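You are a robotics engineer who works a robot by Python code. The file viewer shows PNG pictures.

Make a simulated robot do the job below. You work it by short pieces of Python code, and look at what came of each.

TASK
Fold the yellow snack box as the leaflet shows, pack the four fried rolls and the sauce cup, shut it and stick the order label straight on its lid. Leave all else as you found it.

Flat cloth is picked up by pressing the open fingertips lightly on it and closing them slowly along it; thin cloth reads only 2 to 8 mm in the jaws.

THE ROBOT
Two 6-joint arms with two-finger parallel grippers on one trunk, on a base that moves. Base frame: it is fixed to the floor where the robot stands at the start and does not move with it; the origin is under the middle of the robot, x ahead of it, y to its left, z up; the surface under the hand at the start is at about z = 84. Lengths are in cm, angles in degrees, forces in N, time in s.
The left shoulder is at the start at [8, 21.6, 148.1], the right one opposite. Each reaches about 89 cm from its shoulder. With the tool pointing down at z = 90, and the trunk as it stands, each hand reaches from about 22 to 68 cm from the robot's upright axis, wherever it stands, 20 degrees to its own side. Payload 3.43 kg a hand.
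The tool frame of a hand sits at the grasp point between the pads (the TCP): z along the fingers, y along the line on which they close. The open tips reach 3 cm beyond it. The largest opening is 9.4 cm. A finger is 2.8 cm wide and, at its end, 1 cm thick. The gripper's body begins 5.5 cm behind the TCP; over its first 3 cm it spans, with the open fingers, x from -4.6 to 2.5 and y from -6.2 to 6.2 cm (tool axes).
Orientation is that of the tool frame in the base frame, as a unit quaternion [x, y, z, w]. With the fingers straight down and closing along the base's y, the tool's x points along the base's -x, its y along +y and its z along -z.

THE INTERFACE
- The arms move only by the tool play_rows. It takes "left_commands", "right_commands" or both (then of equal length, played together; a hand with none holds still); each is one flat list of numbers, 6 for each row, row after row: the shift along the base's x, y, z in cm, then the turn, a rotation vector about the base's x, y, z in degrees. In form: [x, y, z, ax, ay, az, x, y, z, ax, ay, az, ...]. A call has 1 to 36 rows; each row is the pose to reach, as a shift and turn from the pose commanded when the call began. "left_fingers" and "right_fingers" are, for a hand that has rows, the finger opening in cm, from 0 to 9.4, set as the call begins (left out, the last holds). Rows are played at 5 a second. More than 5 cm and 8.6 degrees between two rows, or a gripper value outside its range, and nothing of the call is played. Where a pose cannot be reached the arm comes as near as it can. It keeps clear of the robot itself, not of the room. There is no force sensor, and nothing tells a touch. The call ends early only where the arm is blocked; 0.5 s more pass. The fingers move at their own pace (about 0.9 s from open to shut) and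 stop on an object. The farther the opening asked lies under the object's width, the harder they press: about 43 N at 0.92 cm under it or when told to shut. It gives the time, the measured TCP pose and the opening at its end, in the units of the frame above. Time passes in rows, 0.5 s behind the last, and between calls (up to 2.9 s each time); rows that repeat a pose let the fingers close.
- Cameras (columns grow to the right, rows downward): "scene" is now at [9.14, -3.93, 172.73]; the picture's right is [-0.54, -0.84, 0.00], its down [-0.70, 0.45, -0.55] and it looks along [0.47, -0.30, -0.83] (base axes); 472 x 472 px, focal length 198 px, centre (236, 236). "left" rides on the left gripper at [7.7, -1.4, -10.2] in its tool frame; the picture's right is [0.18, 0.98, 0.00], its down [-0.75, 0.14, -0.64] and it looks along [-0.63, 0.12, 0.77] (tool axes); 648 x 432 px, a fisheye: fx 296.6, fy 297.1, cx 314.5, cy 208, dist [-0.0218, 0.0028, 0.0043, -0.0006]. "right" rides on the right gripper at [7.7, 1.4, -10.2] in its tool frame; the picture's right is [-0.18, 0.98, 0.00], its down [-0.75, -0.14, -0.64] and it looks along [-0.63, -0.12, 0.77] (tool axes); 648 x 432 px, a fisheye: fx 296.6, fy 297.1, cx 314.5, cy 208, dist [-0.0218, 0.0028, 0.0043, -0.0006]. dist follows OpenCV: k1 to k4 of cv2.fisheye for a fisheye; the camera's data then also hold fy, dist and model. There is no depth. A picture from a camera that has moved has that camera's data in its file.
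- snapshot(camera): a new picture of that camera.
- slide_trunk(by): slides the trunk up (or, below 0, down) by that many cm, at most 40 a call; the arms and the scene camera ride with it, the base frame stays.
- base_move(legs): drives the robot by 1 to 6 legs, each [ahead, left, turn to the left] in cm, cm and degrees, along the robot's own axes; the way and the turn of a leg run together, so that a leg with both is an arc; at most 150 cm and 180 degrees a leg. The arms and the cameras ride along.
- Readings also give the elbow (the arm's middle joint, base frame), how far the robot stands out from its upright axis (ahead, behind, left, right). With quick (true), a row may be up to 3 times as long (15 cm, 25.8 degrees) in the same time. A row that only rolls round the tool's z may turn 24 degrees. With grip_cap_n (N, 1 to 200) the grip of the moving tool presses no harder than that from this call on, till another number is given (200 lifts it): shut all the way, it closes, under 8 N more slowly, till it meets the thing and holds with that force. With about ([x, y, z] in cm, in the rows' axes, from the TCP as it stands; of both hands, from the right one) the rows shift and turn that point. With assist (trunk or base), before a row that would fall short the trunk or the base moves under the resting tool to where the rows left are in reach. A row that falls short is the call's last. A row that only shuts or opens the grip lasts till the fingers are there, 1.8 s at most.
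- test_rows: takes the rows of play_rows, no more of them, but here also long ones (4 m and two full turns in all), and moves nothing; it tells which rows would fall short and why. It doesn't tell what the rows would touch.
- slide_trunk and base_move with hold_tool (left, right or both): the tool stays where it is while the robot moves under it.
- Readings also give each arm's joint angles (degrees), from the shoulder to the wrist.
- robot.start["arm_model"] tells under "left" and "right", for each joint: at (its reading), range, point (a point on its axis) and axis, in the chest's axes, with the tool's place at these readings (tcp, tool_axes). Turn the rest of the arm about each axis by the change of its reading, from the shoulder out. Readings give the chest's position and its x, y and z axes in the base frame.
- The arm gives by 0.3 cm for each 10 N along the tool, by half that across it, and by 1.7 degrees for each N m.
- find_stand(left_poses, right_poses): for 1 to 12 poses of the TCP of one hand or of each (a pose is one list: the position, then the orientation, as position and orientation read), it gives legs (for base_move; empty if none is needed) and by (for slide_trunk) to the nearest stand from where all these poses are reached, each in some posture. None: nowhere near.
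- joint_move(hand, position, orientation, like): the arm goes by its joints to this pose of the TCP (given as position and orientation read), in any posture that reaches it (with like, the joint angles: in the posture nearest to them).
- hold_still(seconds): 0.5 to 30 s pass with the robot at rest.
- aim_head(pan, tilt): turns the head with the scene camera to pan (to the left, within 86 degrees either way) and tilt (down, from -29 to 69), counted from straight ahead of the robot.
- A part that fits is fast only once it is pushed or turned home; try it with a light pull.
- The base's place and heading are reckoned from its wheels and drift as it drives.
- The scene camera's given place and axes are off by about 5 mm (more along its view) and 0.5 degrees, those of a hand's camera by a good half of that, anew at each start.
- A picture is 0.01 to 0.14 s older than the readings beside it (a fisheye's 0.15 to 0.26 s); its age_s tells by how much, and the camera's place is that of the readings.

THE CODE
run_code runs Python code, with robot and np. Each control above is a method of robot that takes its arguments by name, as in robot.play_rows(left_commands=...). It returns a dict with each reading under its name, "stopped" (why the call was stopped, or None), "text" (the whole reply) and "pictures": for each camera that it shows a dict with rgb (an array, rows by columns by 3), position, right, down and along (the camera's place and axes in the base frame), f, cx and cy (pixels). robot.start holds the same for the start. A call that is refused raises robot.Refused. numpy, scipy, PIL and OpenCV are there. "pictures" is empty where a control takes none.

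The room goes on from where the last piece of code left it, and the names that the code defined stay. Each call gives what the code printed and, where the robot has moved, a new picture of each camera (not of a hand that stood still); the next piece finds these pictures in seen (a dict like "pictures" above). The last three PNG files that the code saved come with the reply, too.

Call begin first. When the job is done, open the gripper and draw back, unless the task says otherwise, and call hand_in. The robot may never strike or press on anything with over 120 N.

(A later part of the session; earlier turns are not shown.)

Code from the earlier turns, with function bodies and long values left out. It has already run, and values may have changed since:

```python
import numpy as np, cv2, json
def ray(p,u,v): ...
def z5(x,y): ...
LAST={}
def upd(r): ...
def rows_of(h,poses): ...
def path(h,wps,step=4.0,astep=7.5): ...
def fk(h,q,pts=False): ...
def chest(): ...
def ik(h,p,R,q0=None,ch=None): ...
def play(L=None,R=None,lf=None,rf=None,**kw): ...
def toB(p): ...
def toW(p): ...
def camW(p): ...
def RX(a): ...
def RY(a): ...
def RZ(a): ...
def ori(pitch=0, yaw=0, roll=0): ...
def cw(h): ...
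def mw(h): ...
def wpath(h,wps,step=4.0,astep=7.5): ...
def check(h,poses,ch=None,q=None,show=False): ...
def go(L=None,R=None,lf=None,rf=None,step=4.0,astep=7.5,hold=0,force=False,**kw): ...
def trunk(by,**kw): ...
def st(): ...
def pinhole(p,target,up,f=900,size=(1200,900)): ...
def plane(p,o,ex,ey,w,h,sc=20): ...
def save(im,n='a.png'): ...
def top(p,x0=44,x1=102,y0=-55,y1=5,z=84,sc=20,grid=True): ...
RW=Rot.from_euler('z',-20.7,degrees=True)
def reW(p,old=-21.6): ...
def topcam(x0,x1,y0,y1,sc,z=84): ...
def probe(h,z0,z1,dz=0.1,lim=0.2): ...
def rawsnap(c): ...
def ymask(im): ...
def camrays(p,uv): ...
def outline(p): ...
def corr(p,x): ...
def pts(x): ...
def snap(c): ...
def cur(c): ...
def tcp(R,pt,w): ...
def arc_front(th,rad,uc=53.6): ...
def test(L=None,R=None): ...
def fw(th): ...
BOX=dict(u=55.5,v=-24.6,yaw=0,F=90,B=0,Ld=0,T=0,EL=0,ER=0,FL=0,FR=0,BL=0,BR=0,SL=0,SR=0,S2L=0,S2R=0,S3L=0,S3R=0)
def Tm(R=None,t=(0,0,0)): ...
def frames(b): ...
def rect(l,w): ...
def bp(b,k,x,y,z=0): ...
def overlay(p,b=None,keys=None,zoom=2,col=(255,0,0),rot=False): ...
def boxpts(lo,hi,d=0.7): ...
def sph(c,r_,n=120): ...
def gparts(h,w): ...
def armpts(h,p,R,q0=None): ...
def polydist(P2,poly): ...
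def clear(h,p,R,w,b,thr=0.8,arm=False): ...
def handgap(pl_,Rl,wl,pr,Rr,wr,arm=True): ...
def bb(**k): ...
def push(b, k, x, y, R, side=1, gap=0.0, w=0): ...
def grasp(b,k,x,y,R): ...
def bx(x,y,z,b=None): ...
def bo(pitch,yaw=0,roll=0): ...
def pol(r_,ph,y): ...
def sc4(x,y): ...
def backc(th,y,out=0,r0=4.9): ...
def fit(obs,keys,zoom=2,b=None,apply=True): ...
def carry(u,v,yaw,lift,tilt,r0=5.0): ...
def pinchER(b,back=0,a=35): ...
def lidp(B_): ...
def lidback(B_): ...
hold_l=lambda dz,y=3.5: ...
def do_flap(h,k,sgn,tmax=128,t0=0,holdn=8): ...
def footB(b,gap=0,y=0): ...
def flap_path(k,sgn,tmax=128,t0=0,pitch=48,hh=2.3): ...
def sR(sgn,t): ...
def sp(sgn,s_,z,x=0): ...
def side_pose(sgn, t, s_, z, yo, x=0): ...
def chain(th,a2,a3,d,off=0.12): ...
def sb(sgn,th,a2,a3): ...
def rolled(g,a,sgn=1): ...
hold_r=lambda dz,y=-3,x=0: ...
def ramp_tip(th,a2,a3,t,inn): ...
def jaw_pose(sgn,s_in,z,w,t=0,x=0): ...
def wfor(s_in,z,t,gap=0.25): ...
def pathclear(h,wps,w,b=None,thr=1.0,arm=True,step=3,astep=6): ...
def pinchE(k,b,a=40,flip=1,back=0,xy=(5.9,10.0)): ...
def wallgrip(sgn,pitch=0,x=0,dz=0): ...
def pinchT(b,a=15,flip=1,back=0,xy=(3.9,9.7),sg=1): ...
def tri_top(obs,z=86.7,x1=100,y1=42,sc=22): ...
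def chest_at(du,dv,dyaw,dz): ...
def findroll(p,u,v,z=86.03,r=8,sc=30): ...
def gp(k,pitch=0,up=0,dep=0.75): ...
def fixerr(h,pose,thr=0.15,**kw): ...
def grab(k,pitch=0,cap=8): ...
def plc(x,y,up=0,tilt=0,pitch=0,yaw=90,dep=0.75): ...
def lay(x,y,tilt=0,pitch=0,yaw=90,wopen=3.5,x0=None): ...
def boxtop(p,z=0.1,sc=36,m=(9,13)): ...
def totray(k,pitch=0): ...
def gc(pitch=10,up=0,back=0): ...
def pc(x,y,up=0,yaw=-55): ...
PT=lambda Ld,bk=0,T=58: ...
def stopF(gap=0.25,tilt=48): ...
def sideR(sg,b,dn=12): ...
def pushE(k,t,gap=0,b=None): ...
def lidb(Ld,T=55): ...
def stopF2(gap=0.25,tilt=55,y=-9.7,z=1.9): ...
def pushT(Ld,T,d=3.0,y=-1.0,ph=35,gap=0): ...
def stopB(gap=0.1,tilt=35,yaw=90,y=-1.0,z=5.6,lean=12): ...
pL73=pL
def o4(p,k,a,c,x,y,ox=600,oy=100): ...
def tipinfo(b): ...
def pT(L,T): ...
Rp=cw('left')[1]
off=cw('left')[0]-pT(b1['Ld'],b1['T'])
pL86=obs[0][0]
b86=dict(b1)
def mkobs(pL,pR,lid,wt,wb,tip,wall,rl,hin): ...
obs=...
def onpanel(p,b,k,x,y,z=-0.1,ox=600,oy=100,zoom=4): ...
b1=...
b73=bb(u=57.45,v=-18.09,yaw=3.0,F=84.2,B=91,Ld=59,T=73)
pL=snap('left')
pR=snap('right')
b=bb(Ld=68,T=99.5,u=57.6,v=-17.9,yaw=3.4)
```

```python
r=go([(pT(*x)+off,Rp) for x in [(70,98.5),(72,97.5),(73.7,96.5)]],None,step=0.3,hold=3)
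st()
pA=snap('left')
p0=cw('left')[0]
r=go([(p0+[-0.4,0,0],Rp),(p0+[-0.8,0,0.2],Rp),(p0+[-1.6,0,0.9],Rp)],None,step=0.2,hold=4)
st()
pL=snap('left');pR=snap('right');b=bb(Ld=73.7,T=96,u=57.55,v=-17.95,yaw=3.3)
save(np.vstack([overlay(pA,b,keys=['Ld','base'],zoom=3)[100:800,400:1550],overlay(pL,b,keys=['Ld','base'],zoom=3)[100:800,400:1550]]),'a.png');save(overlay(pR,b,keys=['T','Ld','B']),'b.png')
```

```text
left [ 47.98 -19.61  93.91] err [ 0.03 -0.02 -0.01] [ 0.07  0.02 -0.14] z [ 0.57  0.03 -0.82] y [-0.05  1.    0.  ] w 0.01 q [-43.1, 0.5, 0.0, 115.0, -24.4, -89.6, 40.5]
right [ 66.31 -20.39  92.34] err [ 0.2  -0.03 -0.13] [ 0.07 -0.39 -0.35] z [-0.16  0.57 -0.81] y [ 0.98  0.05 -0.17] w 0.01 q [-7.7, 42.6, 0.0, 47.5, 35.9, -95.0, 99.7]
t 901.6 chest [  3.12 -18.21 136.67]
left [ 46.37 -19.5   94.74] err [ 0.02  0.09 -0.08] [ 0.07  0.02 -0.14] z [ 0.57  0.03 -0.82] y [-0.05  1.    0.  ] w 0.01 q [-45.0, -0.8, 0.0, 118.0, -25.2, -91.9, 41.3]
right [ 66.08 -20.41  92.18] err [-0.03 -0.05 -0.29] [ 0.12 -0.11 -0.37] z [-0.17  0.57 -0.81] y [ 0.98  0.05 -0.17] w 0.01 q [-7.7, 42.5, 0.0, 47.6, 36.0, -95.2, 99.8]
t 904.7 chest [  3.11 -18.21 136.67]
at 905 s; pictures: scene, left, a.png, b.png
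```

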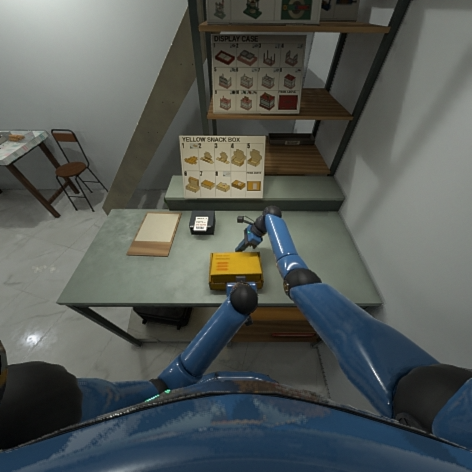

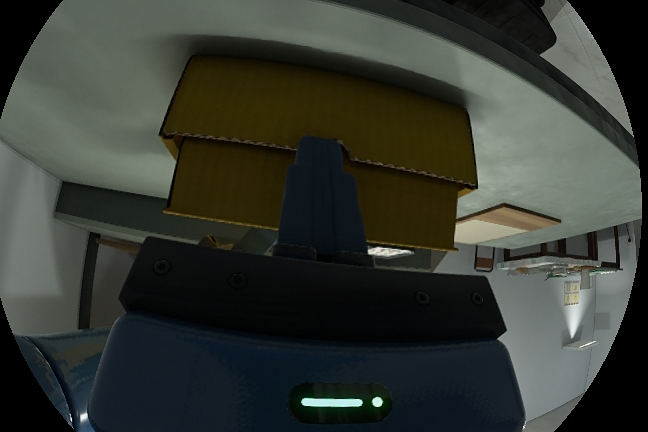

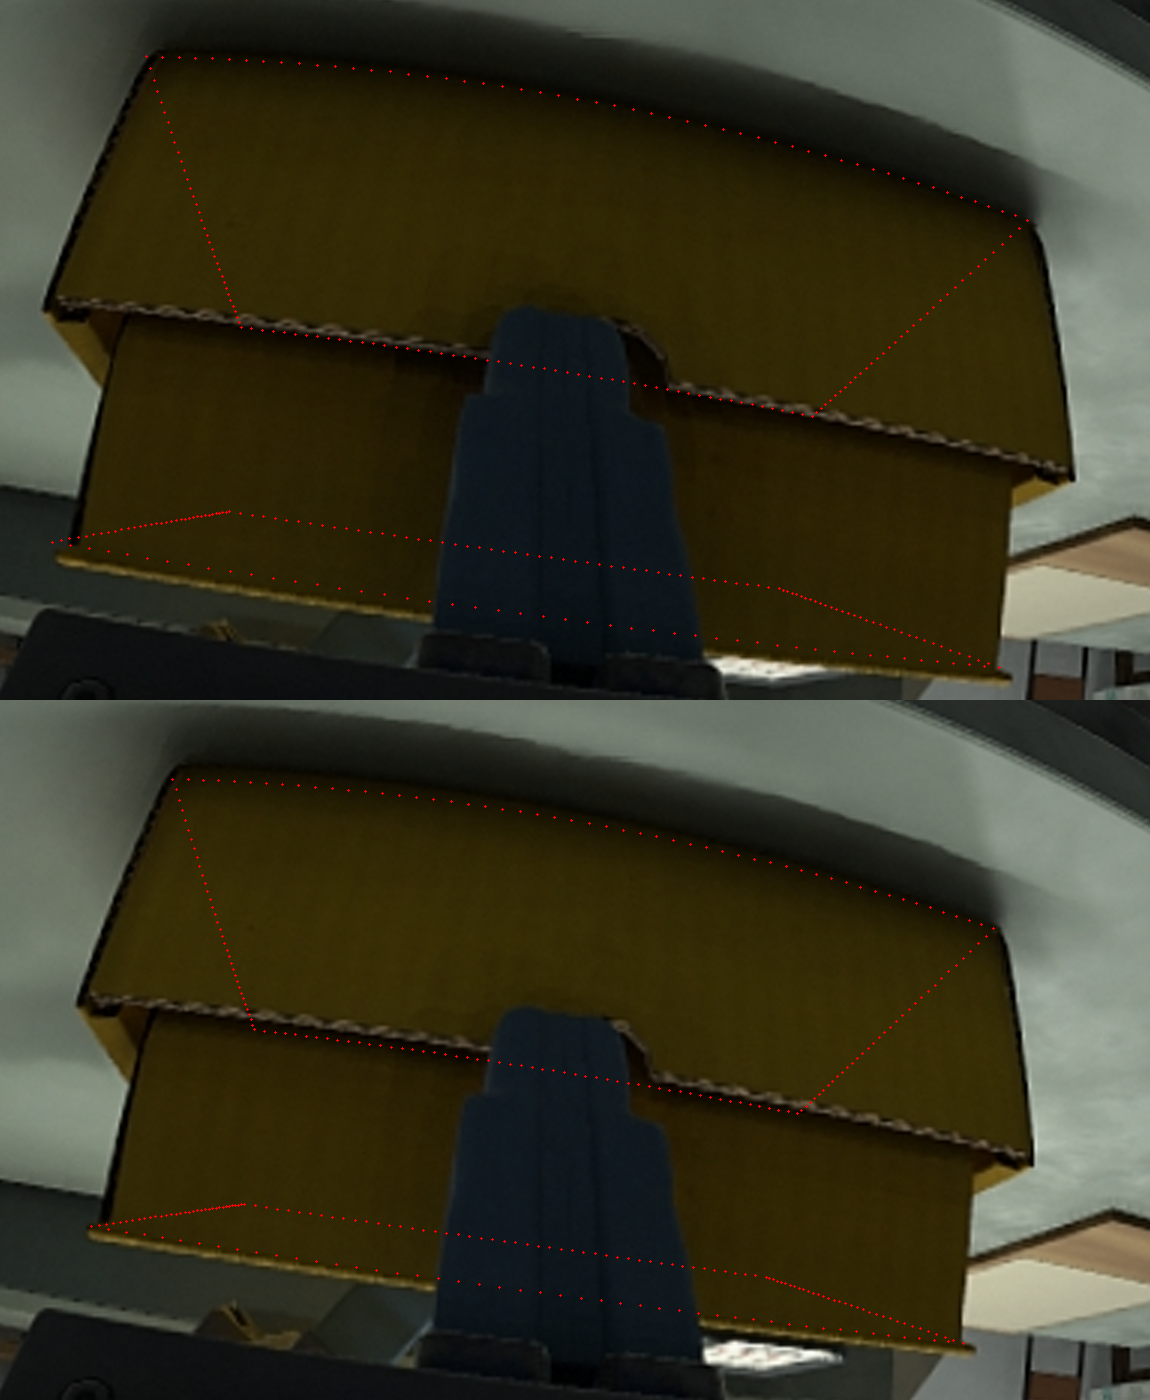

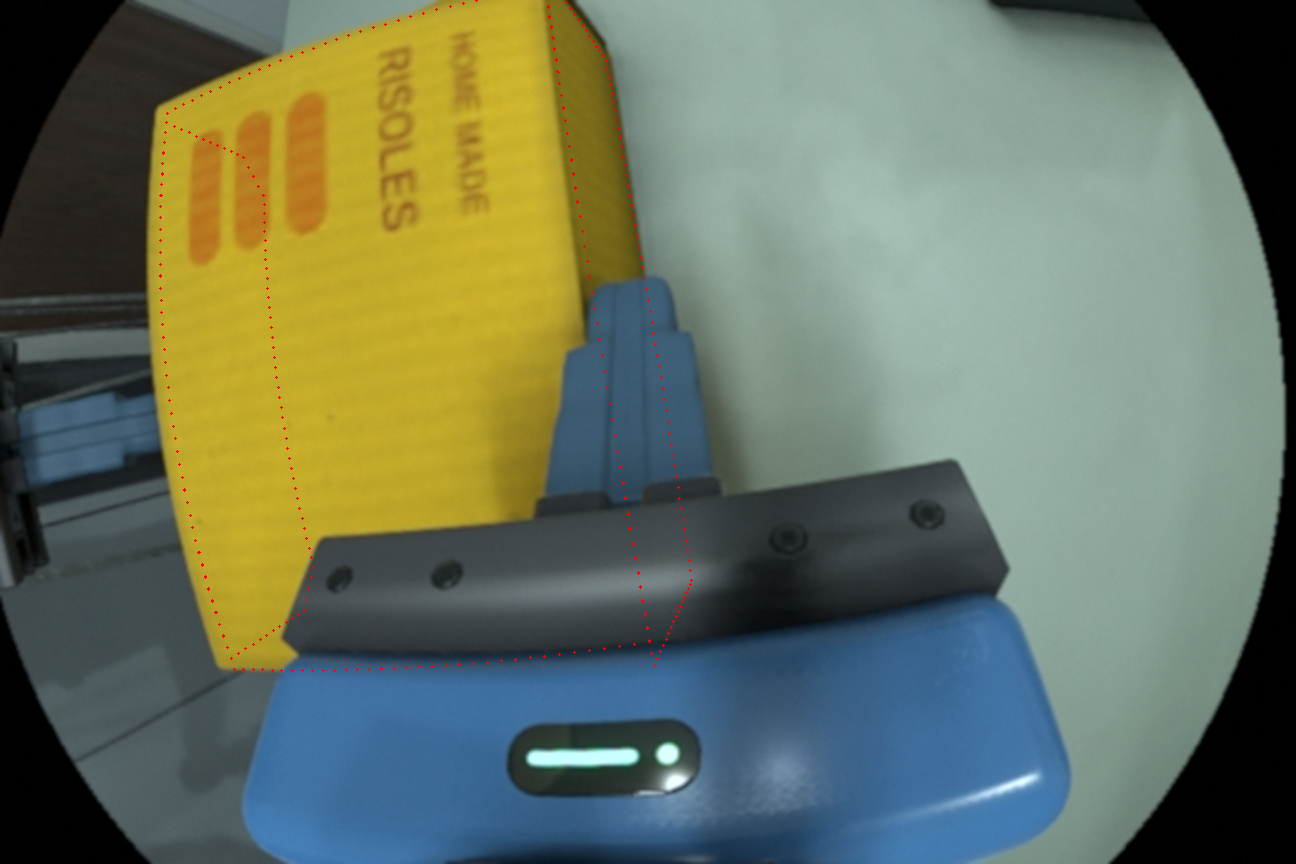

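```python
BOX.update(u=57.45,v=-18.0,yaw=3.2,F=85,B=90.5,Ld=71.5,T=94)
def pressL(L,x=12.2,y=-1.0,gap=0,ph=25):
    b=bb(Ld=L);R_=bo(ph,0,0)
    return (tcp(R_,[1.4,0,3],bp(b,'Ld',x,y,-0.1-gap)),R_)
p1=pressL(71.5,gap=1.5)
wp=[(cw('left')[0]+[0,0,5.5],Rp),p1]
print(p1[0],pathclear('left',wp,0,thr=1.2),check('left',wpath('left',wp)))
r=go(wp,[(cw('right')[0]+[1.2,0,0.3],cw('right')[1])],step=1.5,hold=2)
r=go([pressL(L) for L in (70,73,76,79,82,84)],None,step=0.4,hold=3)
st()
pL=snap('left');pR=snap('right');b=bb(Ld=84,T=92)
save(overlay(pL,b,keys=['Ld','F'],zoom=2),'a.png');save(overlay(pR,b,keys=['Ld','B']),'b.png')
```

```text
[ 53.47 -19.22  99.55] {'f+:Ld': 1.1, 'f+:T': 1.1, 'f-:Ld': 1.1, 'f-:T': 1.1} (np.float64(1.4641472540935932e-11), np.float64(7.346953186651675), array([ -34.33,   14.9 ,    0.  ,  110.77,  -15.48, -104.86,   30.84]))
left [ 52.37 -19.12  95.61] err [-0.07  0.16  0.08] [-0.08 -0.02 -0.19] z [ 0.42  0.02 -0.91] y [-0.05  1.   -0.  ] w 0.01 q [-35.1, 10.7, 0.0, 108.7, -15.3, -98.9, 33.1]
right [ 67.37 -20.24  92.54] err [ 0.07  0.12 -0.23] [ 0.12 -0.11 -0.37] z [-0.17  0.57 -0.81] y [ 0.98  0.05 -0.17] w 0.01 q [-7.5, 45.9, 0.0, 41.7, 35.8, -93.3, 98.2]
t 910.5 chest [  3.09 -18.21 136.67]
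at 911 s; pictures: scene, right, left, a.png, b.png
```

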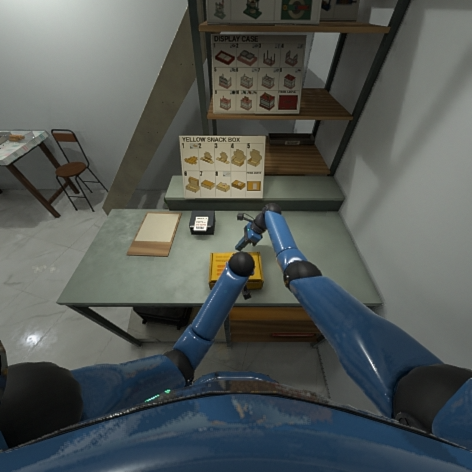

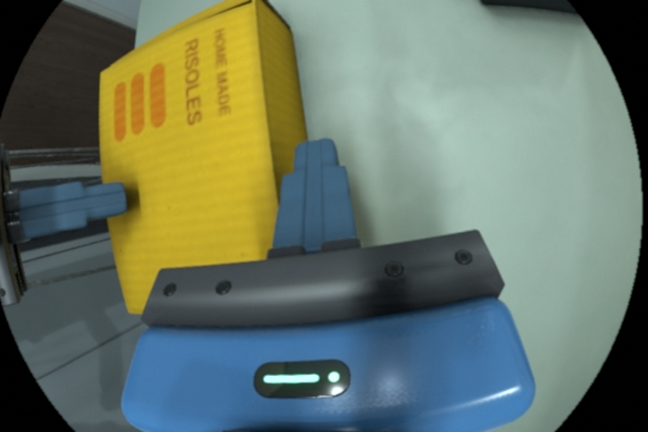

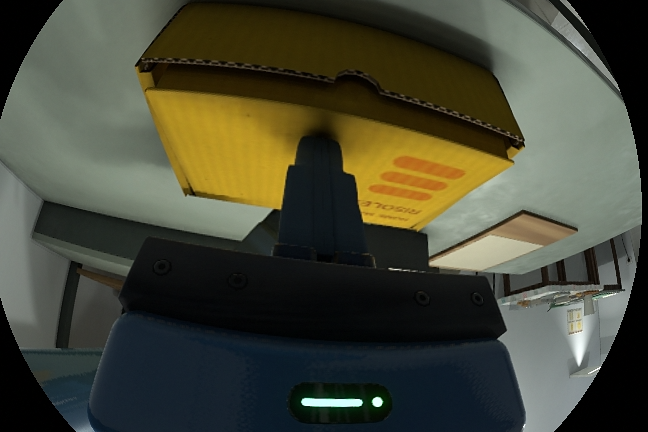

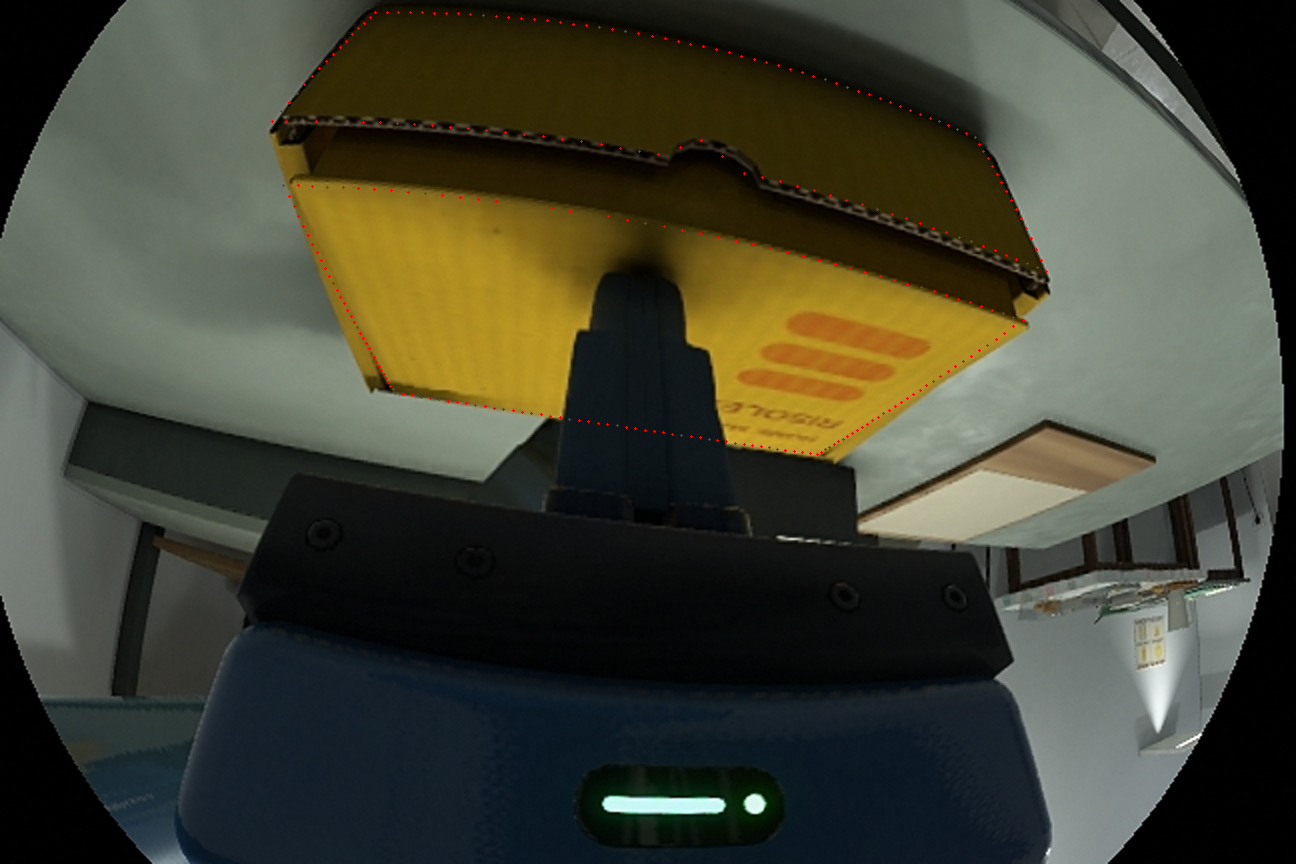

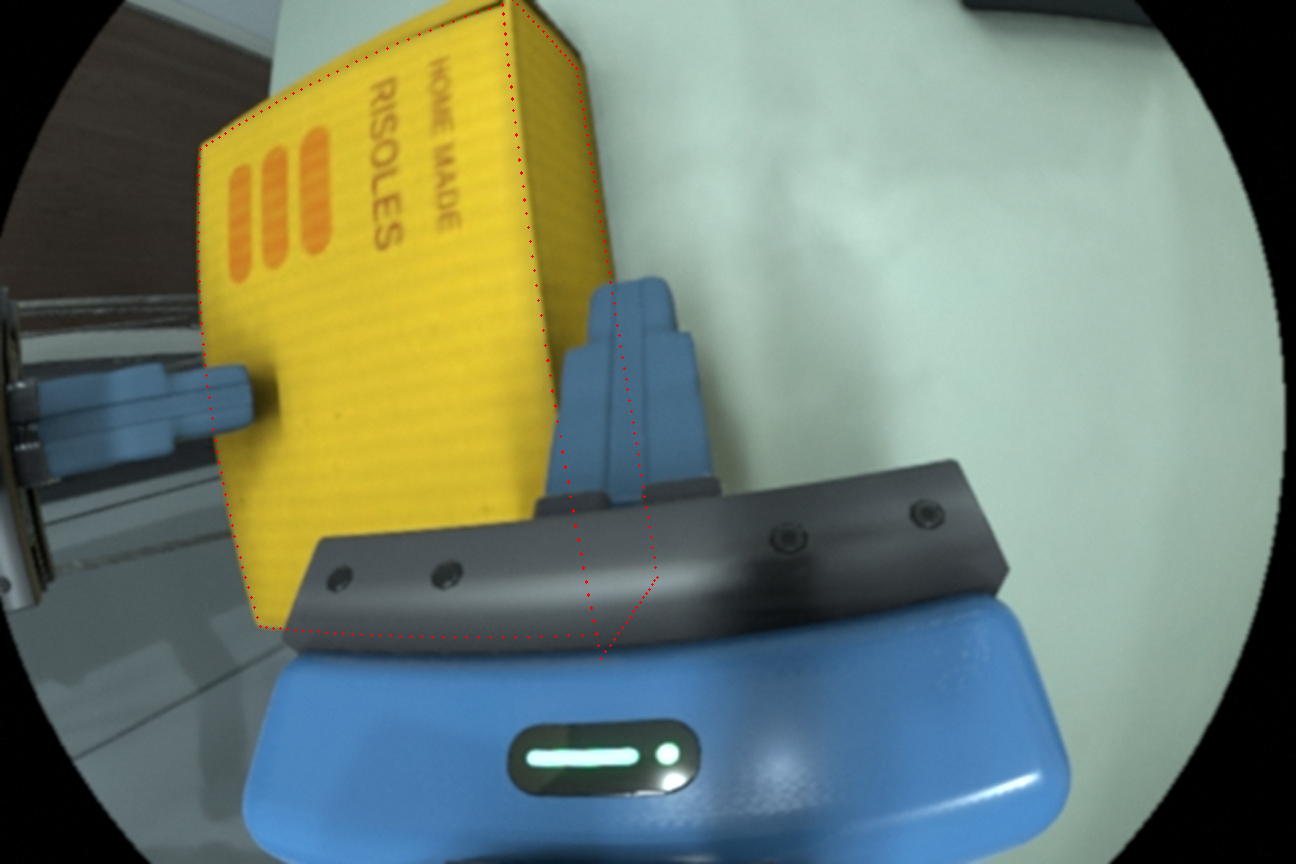

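```python
r=go([pressL(L) for L in (86,88,89.5)],None,step=0.3,hold=3)
st()
pL=snap('left');pR=snap('right');b=bb(Ld=89.5,T=90)
save(overlay(pL,b,keys=['Ld','F'],zoom=3)[0:750,300:1700],'a.png');save(overlay(pR,b,keys=['Ld','B']),'b.png')
```

```text
left [ 52.27 -19.26  94.38] err [-0.1   0.03  0.02] [-0.08 -0.02 -0.19] z [ 0.42  0.02 -0.91] y [-0.05  1.   -0.  ] w 0.01 q [-35.3, 9.9, 0.0, 107.5, -15.3, -97.0, 33.8]
right [ 67.38 -20.24  92.53] err [ 0.08  0.12 -0.24] [ 0.12 -0.11 -0.37] z [-0.17  0.57 -0.81] y [ 0.98  0.05 -0.17] w 0.01 q [-7.5, 45.9, 0.0, 41.7, 35.8, -93.3, 98.2]
t 912.4 chest [  3.1  -18.21 136.67]
at 912 s; pictures: scene, left, a.png, b.png
```

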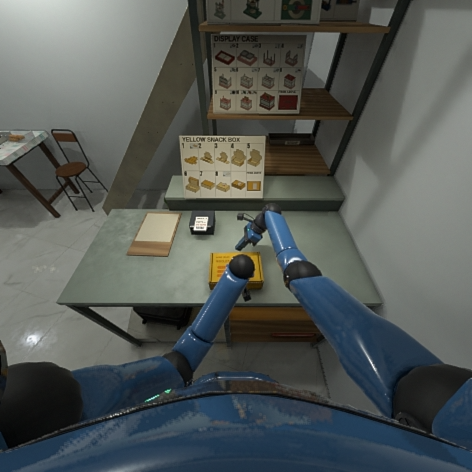

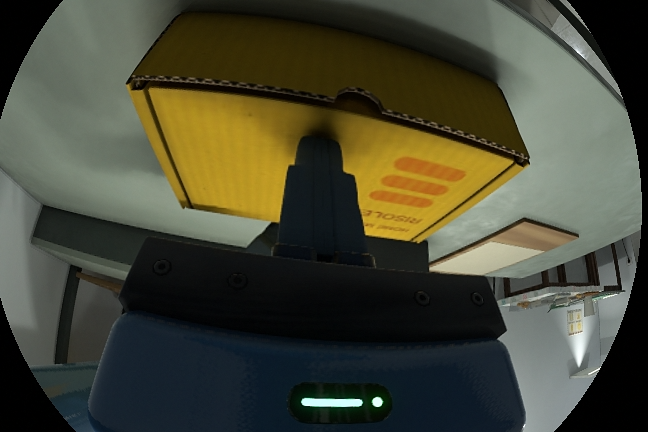

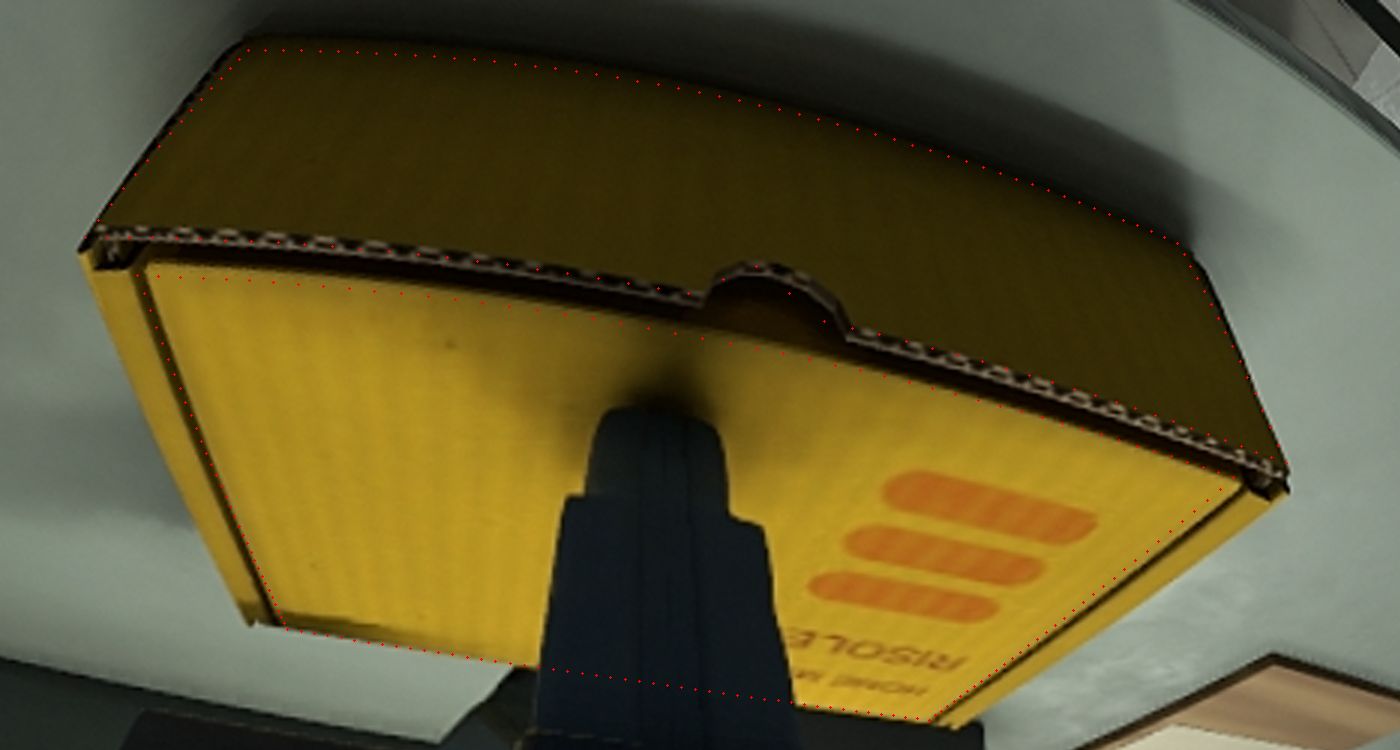

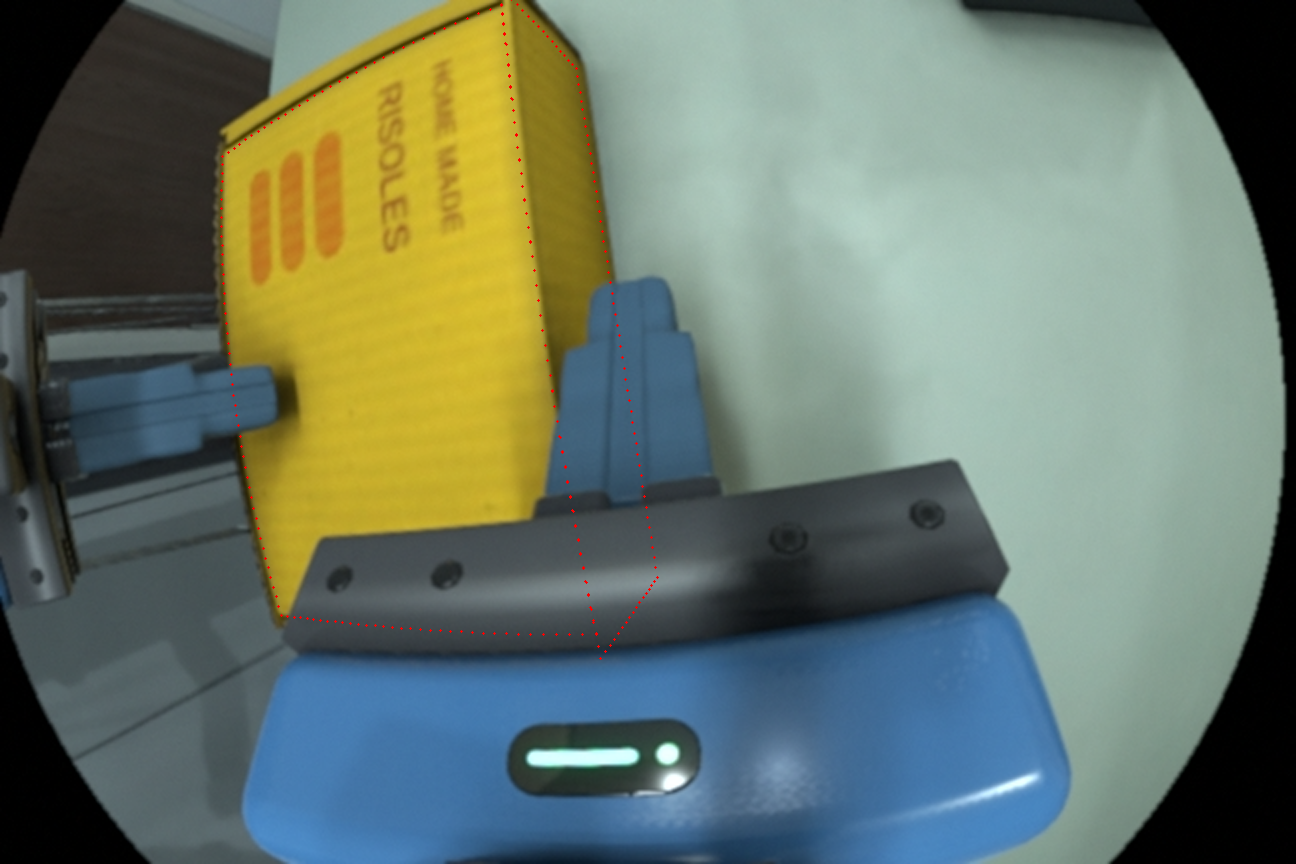

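```python
r=go([pressL(L) for L in (90.1,90.7)],None,step=0.3,hold=10)
st()
pA=snap('left');pRA=snap('right')
r=go([pressL(90.7,gap=g) for g in (0.5,1.0,1.5,2.5)],None,step=0.25,hold=5)
r=robot.hold_still(seconds=3);upd(r)
pL=snap('left');pR=snap('right');b=bb(Ld=89.5,T=90)
z=lambda p:cv2.resize(p['rgb'],None,fx=3,fy=3,interpolation=cv2.INTER_CUBIC)
save(np.vstack([z(pA)[0:750,300:1700],z(pL)[0:750,300:1700]]),'a.png');save(np.hstack([z(pRA)[0:1000,250:950],z(pR)[0:1000,250:950]]),'b.png')
```

```text
left [ 52.32 -19.4   94.1 ] err [-0.05 -0.11 -0.  ] [-0.08 -0.02 -0.19] z [ 0.42  0.02 -0.91] y [-0.05  1.   -0.  ] w 0.01 q [-35.2, 9.9, 0.0, 107.2, -15.3, -96.6, 33.9]
right [ 67.38 -20.24  92.54] err [ 0.08  0.12 -0.23] [ 0.12 -0.11 -0.37] z [-0.17  0.57 -0.81] y [ 0.98  0.05 -0.17] w 0.01 q [-7.5, 45.9, 0.0, 41.7, 35.8, -93.3, 98.2]
t 914.9 chest [  3.1  -18.21 136.67]
at 921 s; pictures: scene, left, a.png, b.png
```

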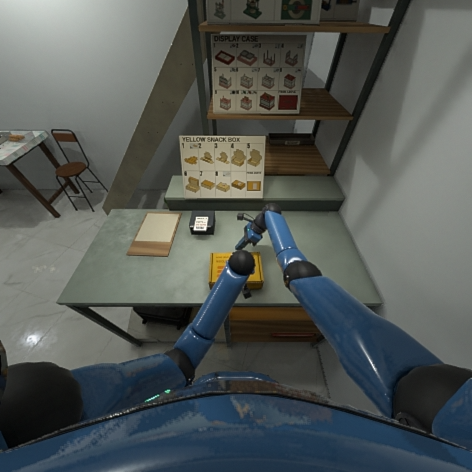

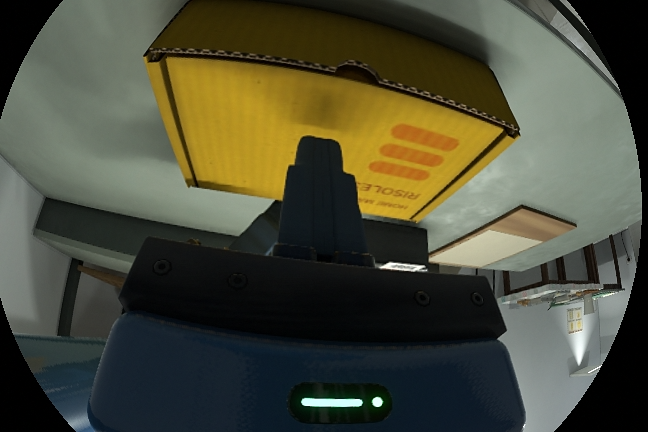

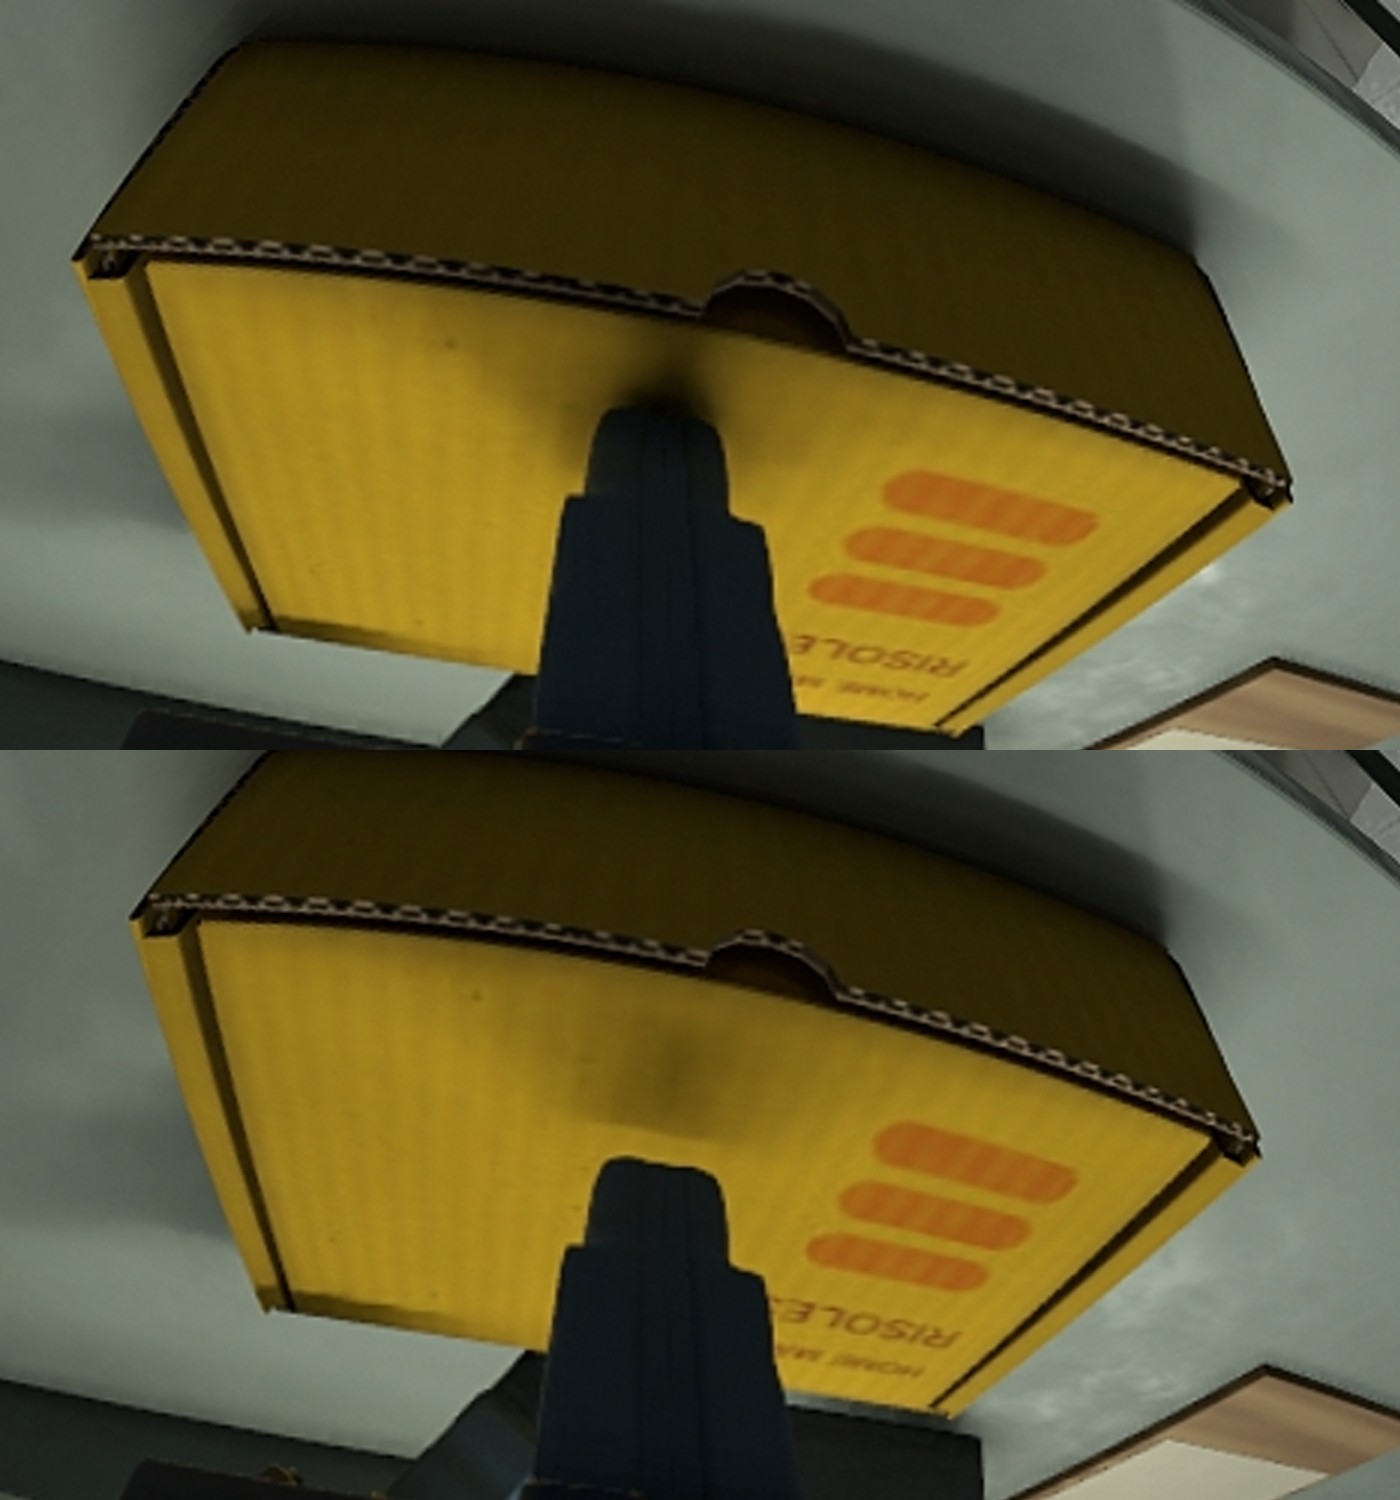

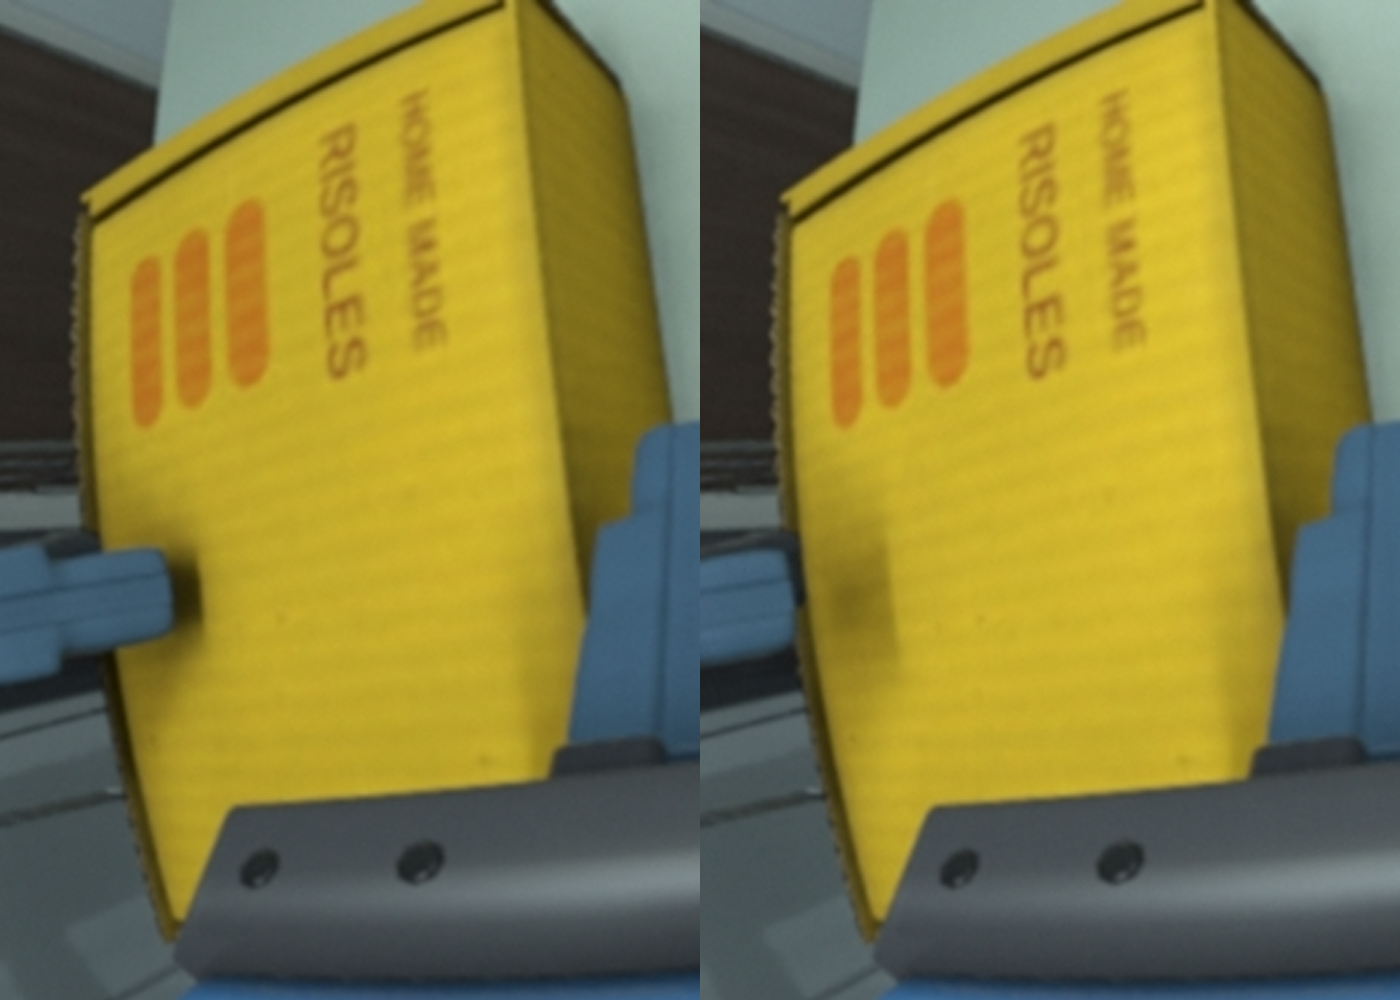

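```python
BOX.update(Ld=90.7,T=89,EL=89,ER=89,u=57.4)
print([ (j['range']) for j in robot.start['arm_model']['left']['joints']] if 'joints' in robot.start['arm_model']['left'] else robot.start['arm_model']['left'])
for roll in (90,-90): print(roll,ori(80,0,roll).as_matrix().round(2))
```

```text
{'at': [-23.16, 11.15, 0.0, 103.41, 0.0, -114.56, 23.16], 'range': [[-107.0, 107.0], [-66.0, 124.0], [0.0, 0.0], [2.0, 147.0], [-164.0, 164.0], [-115.0, 115.0], [-172.0, 172.0]], 'point': [[7.97, 21.58, 10.21], [7.97, 21.58, 0.02], [9.91, 20.75, -10.65], [17.76, 17.39, -34.82], [27.68, 13.15, -33.96], [45.73, 5.43, -24.98], [45.73, 5.43, -31.98]], 'axis': [[-0.0002, 0.0001, 1.0], [-0.3933, -0.9194, 0.0001], [0.0, 0.0, 0.0], [-0.3933, -0.9194, 0.0001], [-0.8361, 0.3577, -0.4159], [-0.3933, -0.9194, 0.0], [-0.0002, 0.0001, 1.0]], 'slides': [False, False, False, False, False, False, False], 'tcp': [45.74, 5.43, -45.48], 'tool_axes': [[-1.0, 0.0001, -0.0002], [0.0001, 1.0, -0.0001], [0.0002, -0.0001, -1.0]]}
90 [[-0.    0.17  0.98]
 [ 1.    0.   -0.  ]
 [-0.    0.98 -0.17]]
-90 [[-0.   -0.17  0.98]
 [-1.    0.    0.  ]
 [-0.   -0.98 -0.17]]
at 921 s; pictures: none, as the robot has not moved
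```

```python
c0,C0=chest()
def chz(dz): return (c0+[0,0,dz],C0)
def ikW(h,p,R,q0,dz=0):
    q,e=ik(h,toB(p),RW*R,np.array(q0,float),chz(dz));return q.round(),round(e,2)
for dz in (0,5,9,13):
    print('dz',dz)
    for nm,p,R in [('look',[68,-2,103],ori(62,0,90)),('pick',[76,0,94],ori(85,0,90)),('pick75',[76,0,94],ori(75,0,90)),('place',[51.5,-20.3,93],ori(78,3,90)),('place70',[51.5,-20.3,93.5],ori(68,3,90))]:
        print(' ',nm,ikW('left',p,R,[-20,20,0,80,-40,-50,110],dz))
    for nm,p,R in [('Rpress',[60.5,-21.5,94],ori(35,93,180)),('Rpress',[55,-21.5,94],ori(35,93,180)),('Rhover',[60,-24,98],ori(35,93,180)),('Rpress20',[60.5,-21,94],ori(15,93,180))]:
        print(' ',nm,ikW('right',p,R,LAST['right_joint angles'],dz))
```

```text
dz 0
  look (array([ -8.,   9.,   0., 108.,  -8., -56., -82.]), np.float64(0.0))
  pick (array([  -4.,   16.,    0.,   68., -104.,   -4.,   14.]), np.float64(0.0))
  pick75 (array([ -4.,  16.,   0.,  74., -15., -16., -74.]), np.float64(0.0))
  place (array([-50.,  -6.,   0.,  97., -74., -55., -10.]), np.float64(0.0))
  place70 (array([-49.,  -5.,   0., 103., -58., -59., -25.]), np.float64(0.0))
  Rpress (array([  -7.,   26.,    0.,   81.,   36., -101.,  103.]), np.float64(0.0))
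  Rpress (array([  -8.,   17.,    0.,   94.,   36., -104.,  106.]), np.float64(0.0))
  Rhover (array([  -5.,   26.,    0.,   87.,   37., -108.,  105.]), np.float64(0.0))
  Rpress20 (array([ -15.,   28.,    0.,   82.,   15., -106.,  107.]), np.float64(0.0))
dz 5
  look (array([ -8.,   7.,   0., 102., -10., -47., -80.]), np.float64(0.0))
  pick (array([  -4.,   19.,    0.,   54., -160.,  -13.,   71.]), np.float64(0.0))
  pick75 (array([ -4.,  18.,   0.,  63., -38.,  -7., -52.]), np.float64(0.0))
  place (array([-50.,  -4.,   0.,  86., -81., -53.,   1.]), np.float64(0.0))
  place70 (array([-49.,  -4.,   0.,  94., -63., -55., -16.]), np.float64(0.0))
  Rpress (array([ -7.,  25.,   0.,  73.,  35., -94.,  98.]), np.float64(0.0))
  Rpress (array([ -8.,  15.,   0.,  87.,  35., -97., 101.]), np.float64(0.0))
  Rhover (array([  -5.,   24.,    0.,   81.,   36., -101.,  100.]), np.float64(0.0))
  Rpress20 (array([-15.,  27.,   0.,  75.,  15., -98., 105.]), np.float64(0.0))
dz 9
  look (array([ -8.,   6.,   0.,  96., -11., -40., -78.]), np.float64(0.0))
  pick (array([  -5.,   24.,    0.,   38., -164.,  -23.,   76.]), np.float64(0.49))
  pick75 (array([  -4.,   21.,    0.,   50., -134.,   -6.,   45.]), np.float64(0.0))
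  place (array([-50.,  -2.,   0.,  76., -87., -52.,  10.]), np.float64(0.0))
  place70 (array([-49.,  -3.,   0.,  85., -68., -52.,  -7.]), np.float64(0.0))
  Rpress (array([ -7.,  25.,   0.,  65.,  35., -88.,  94.]), np.float64(0.0))
  Rpress (array([ -8.,  15.,   0.,  80.,  35., -91.,  97.]), np.float64(0.0))
  Rhover (array([ -5.,  23.,   0.,  75.,  35., -96.,  96.]), np.float64(0.0))
  Rpress20 (array([-15.,  27.,   0.,  68.,  15., -91., 103.]), np.float64(0.0))
dz 13
  look (array([ -8.,   6.,   0.,  89., -13., -33., -76.]), np.float64(0.0))
  pick (array([  -6.,   32.,    0.,   18., -164.,  -33.,   77.]), np.float64(1.75))
  pick75 (array([  -4.,   28.,    0.,   30., -164.,  -18.,   76.]), np.float64(0.18))
  place (array([-50.,   1.,   0.,  65., -93., -52.,  21.]), np.float64(0.0))
  place70 (array([-49.,  -1.,   0.,  75., -74., -49.,   2.]), np.float64(0.0))
  Rpress (array([ -7.,  27.,   0.,  55.,  35., -81.,  89.]), np.float64(0.0))
  Rpress (array([ -8.,  16.,   0.,  72.,  35., -85.,  93.]), np.float64(0.0))
  Rhover (array([ -5.,  24.,   0.,  67.,  35., -90.,  92.]), np.float64(0.0))
  Rpress20 (array([-15.,  27.,   0.,  59.,  15., -84., 101.]), np.float64(0.0))
at 921 s; pictures: none, as the robot has not moved
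```

```python
Rr=ori(35,93,180)
wpR=[(np.array([68.5,-27,93.5]),cw('right')[1]),(np.array([67,-37,94.]),Rr)]
print(pathclear('right',wpR,0,thr=1.5))
r=go([(cw('left')[0]+[0,3,3],ori(40,0,0))],wpR,hold=1)
r=robot.hold_still(seconds=0.6);upd(r)
trunk(4)
wpL=[(np.array([58,-4,104.]),ori(55,-10,30)),(np.array([70,-1,103.]),ori(62,-15,90))]
print(pathclear('left',wpL,3,thr=2),check('left',wpath('left',wpL)))
r=go(wpL,None,lf=3.0,hold=2)
r=robot.hold_still(seconds=0.7);upd(r)
st()
pA=snap('left');save(cv2.resize(pA['rgb'],None,fx=2,fy=2,interpolation=cv2.INTER_CUBIC),'a.png')
```

```text
{'f-:B': 1.3, 'f-:Ld': 1.5, 'f-:SR': 1.4}
None [-3.36, -18.25, 140.4]
{} (np.float64(2.209497798988179e-06), np.float64(11.923179617186285), array([   0.59,   10.25,    0.  ,   99.47,   17.97,  -50.  , -109.2 ]))
left [ 70.12  -0.89 103.3 ] err [0.12 0.11 0.3 ] [-0.27  0.04 -0.32] z [ 0.85 -0.24 -0.47] y [ 0.45 -0.12  0.88] w 3.0 q [0.9, 10.7, 0.0, 99.2, 18.8, -50.4, -109.8]
right [ 66.7  -36.97  97.68] err [-0.1  -0.02 -0.04] [ 0.03 -0.15 -0.05] z [-0.03  0.57 -0.82] y [ 1.    0.05 -0.  ] w 0.01 q [8.9, 37.5, 0.0, 60.2, 35.2, -103.1, 84.7]
t 928.7 chest [  3.2  -18.33 140.39]
at 929 s; pictures: scene, right, left, a.png
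```

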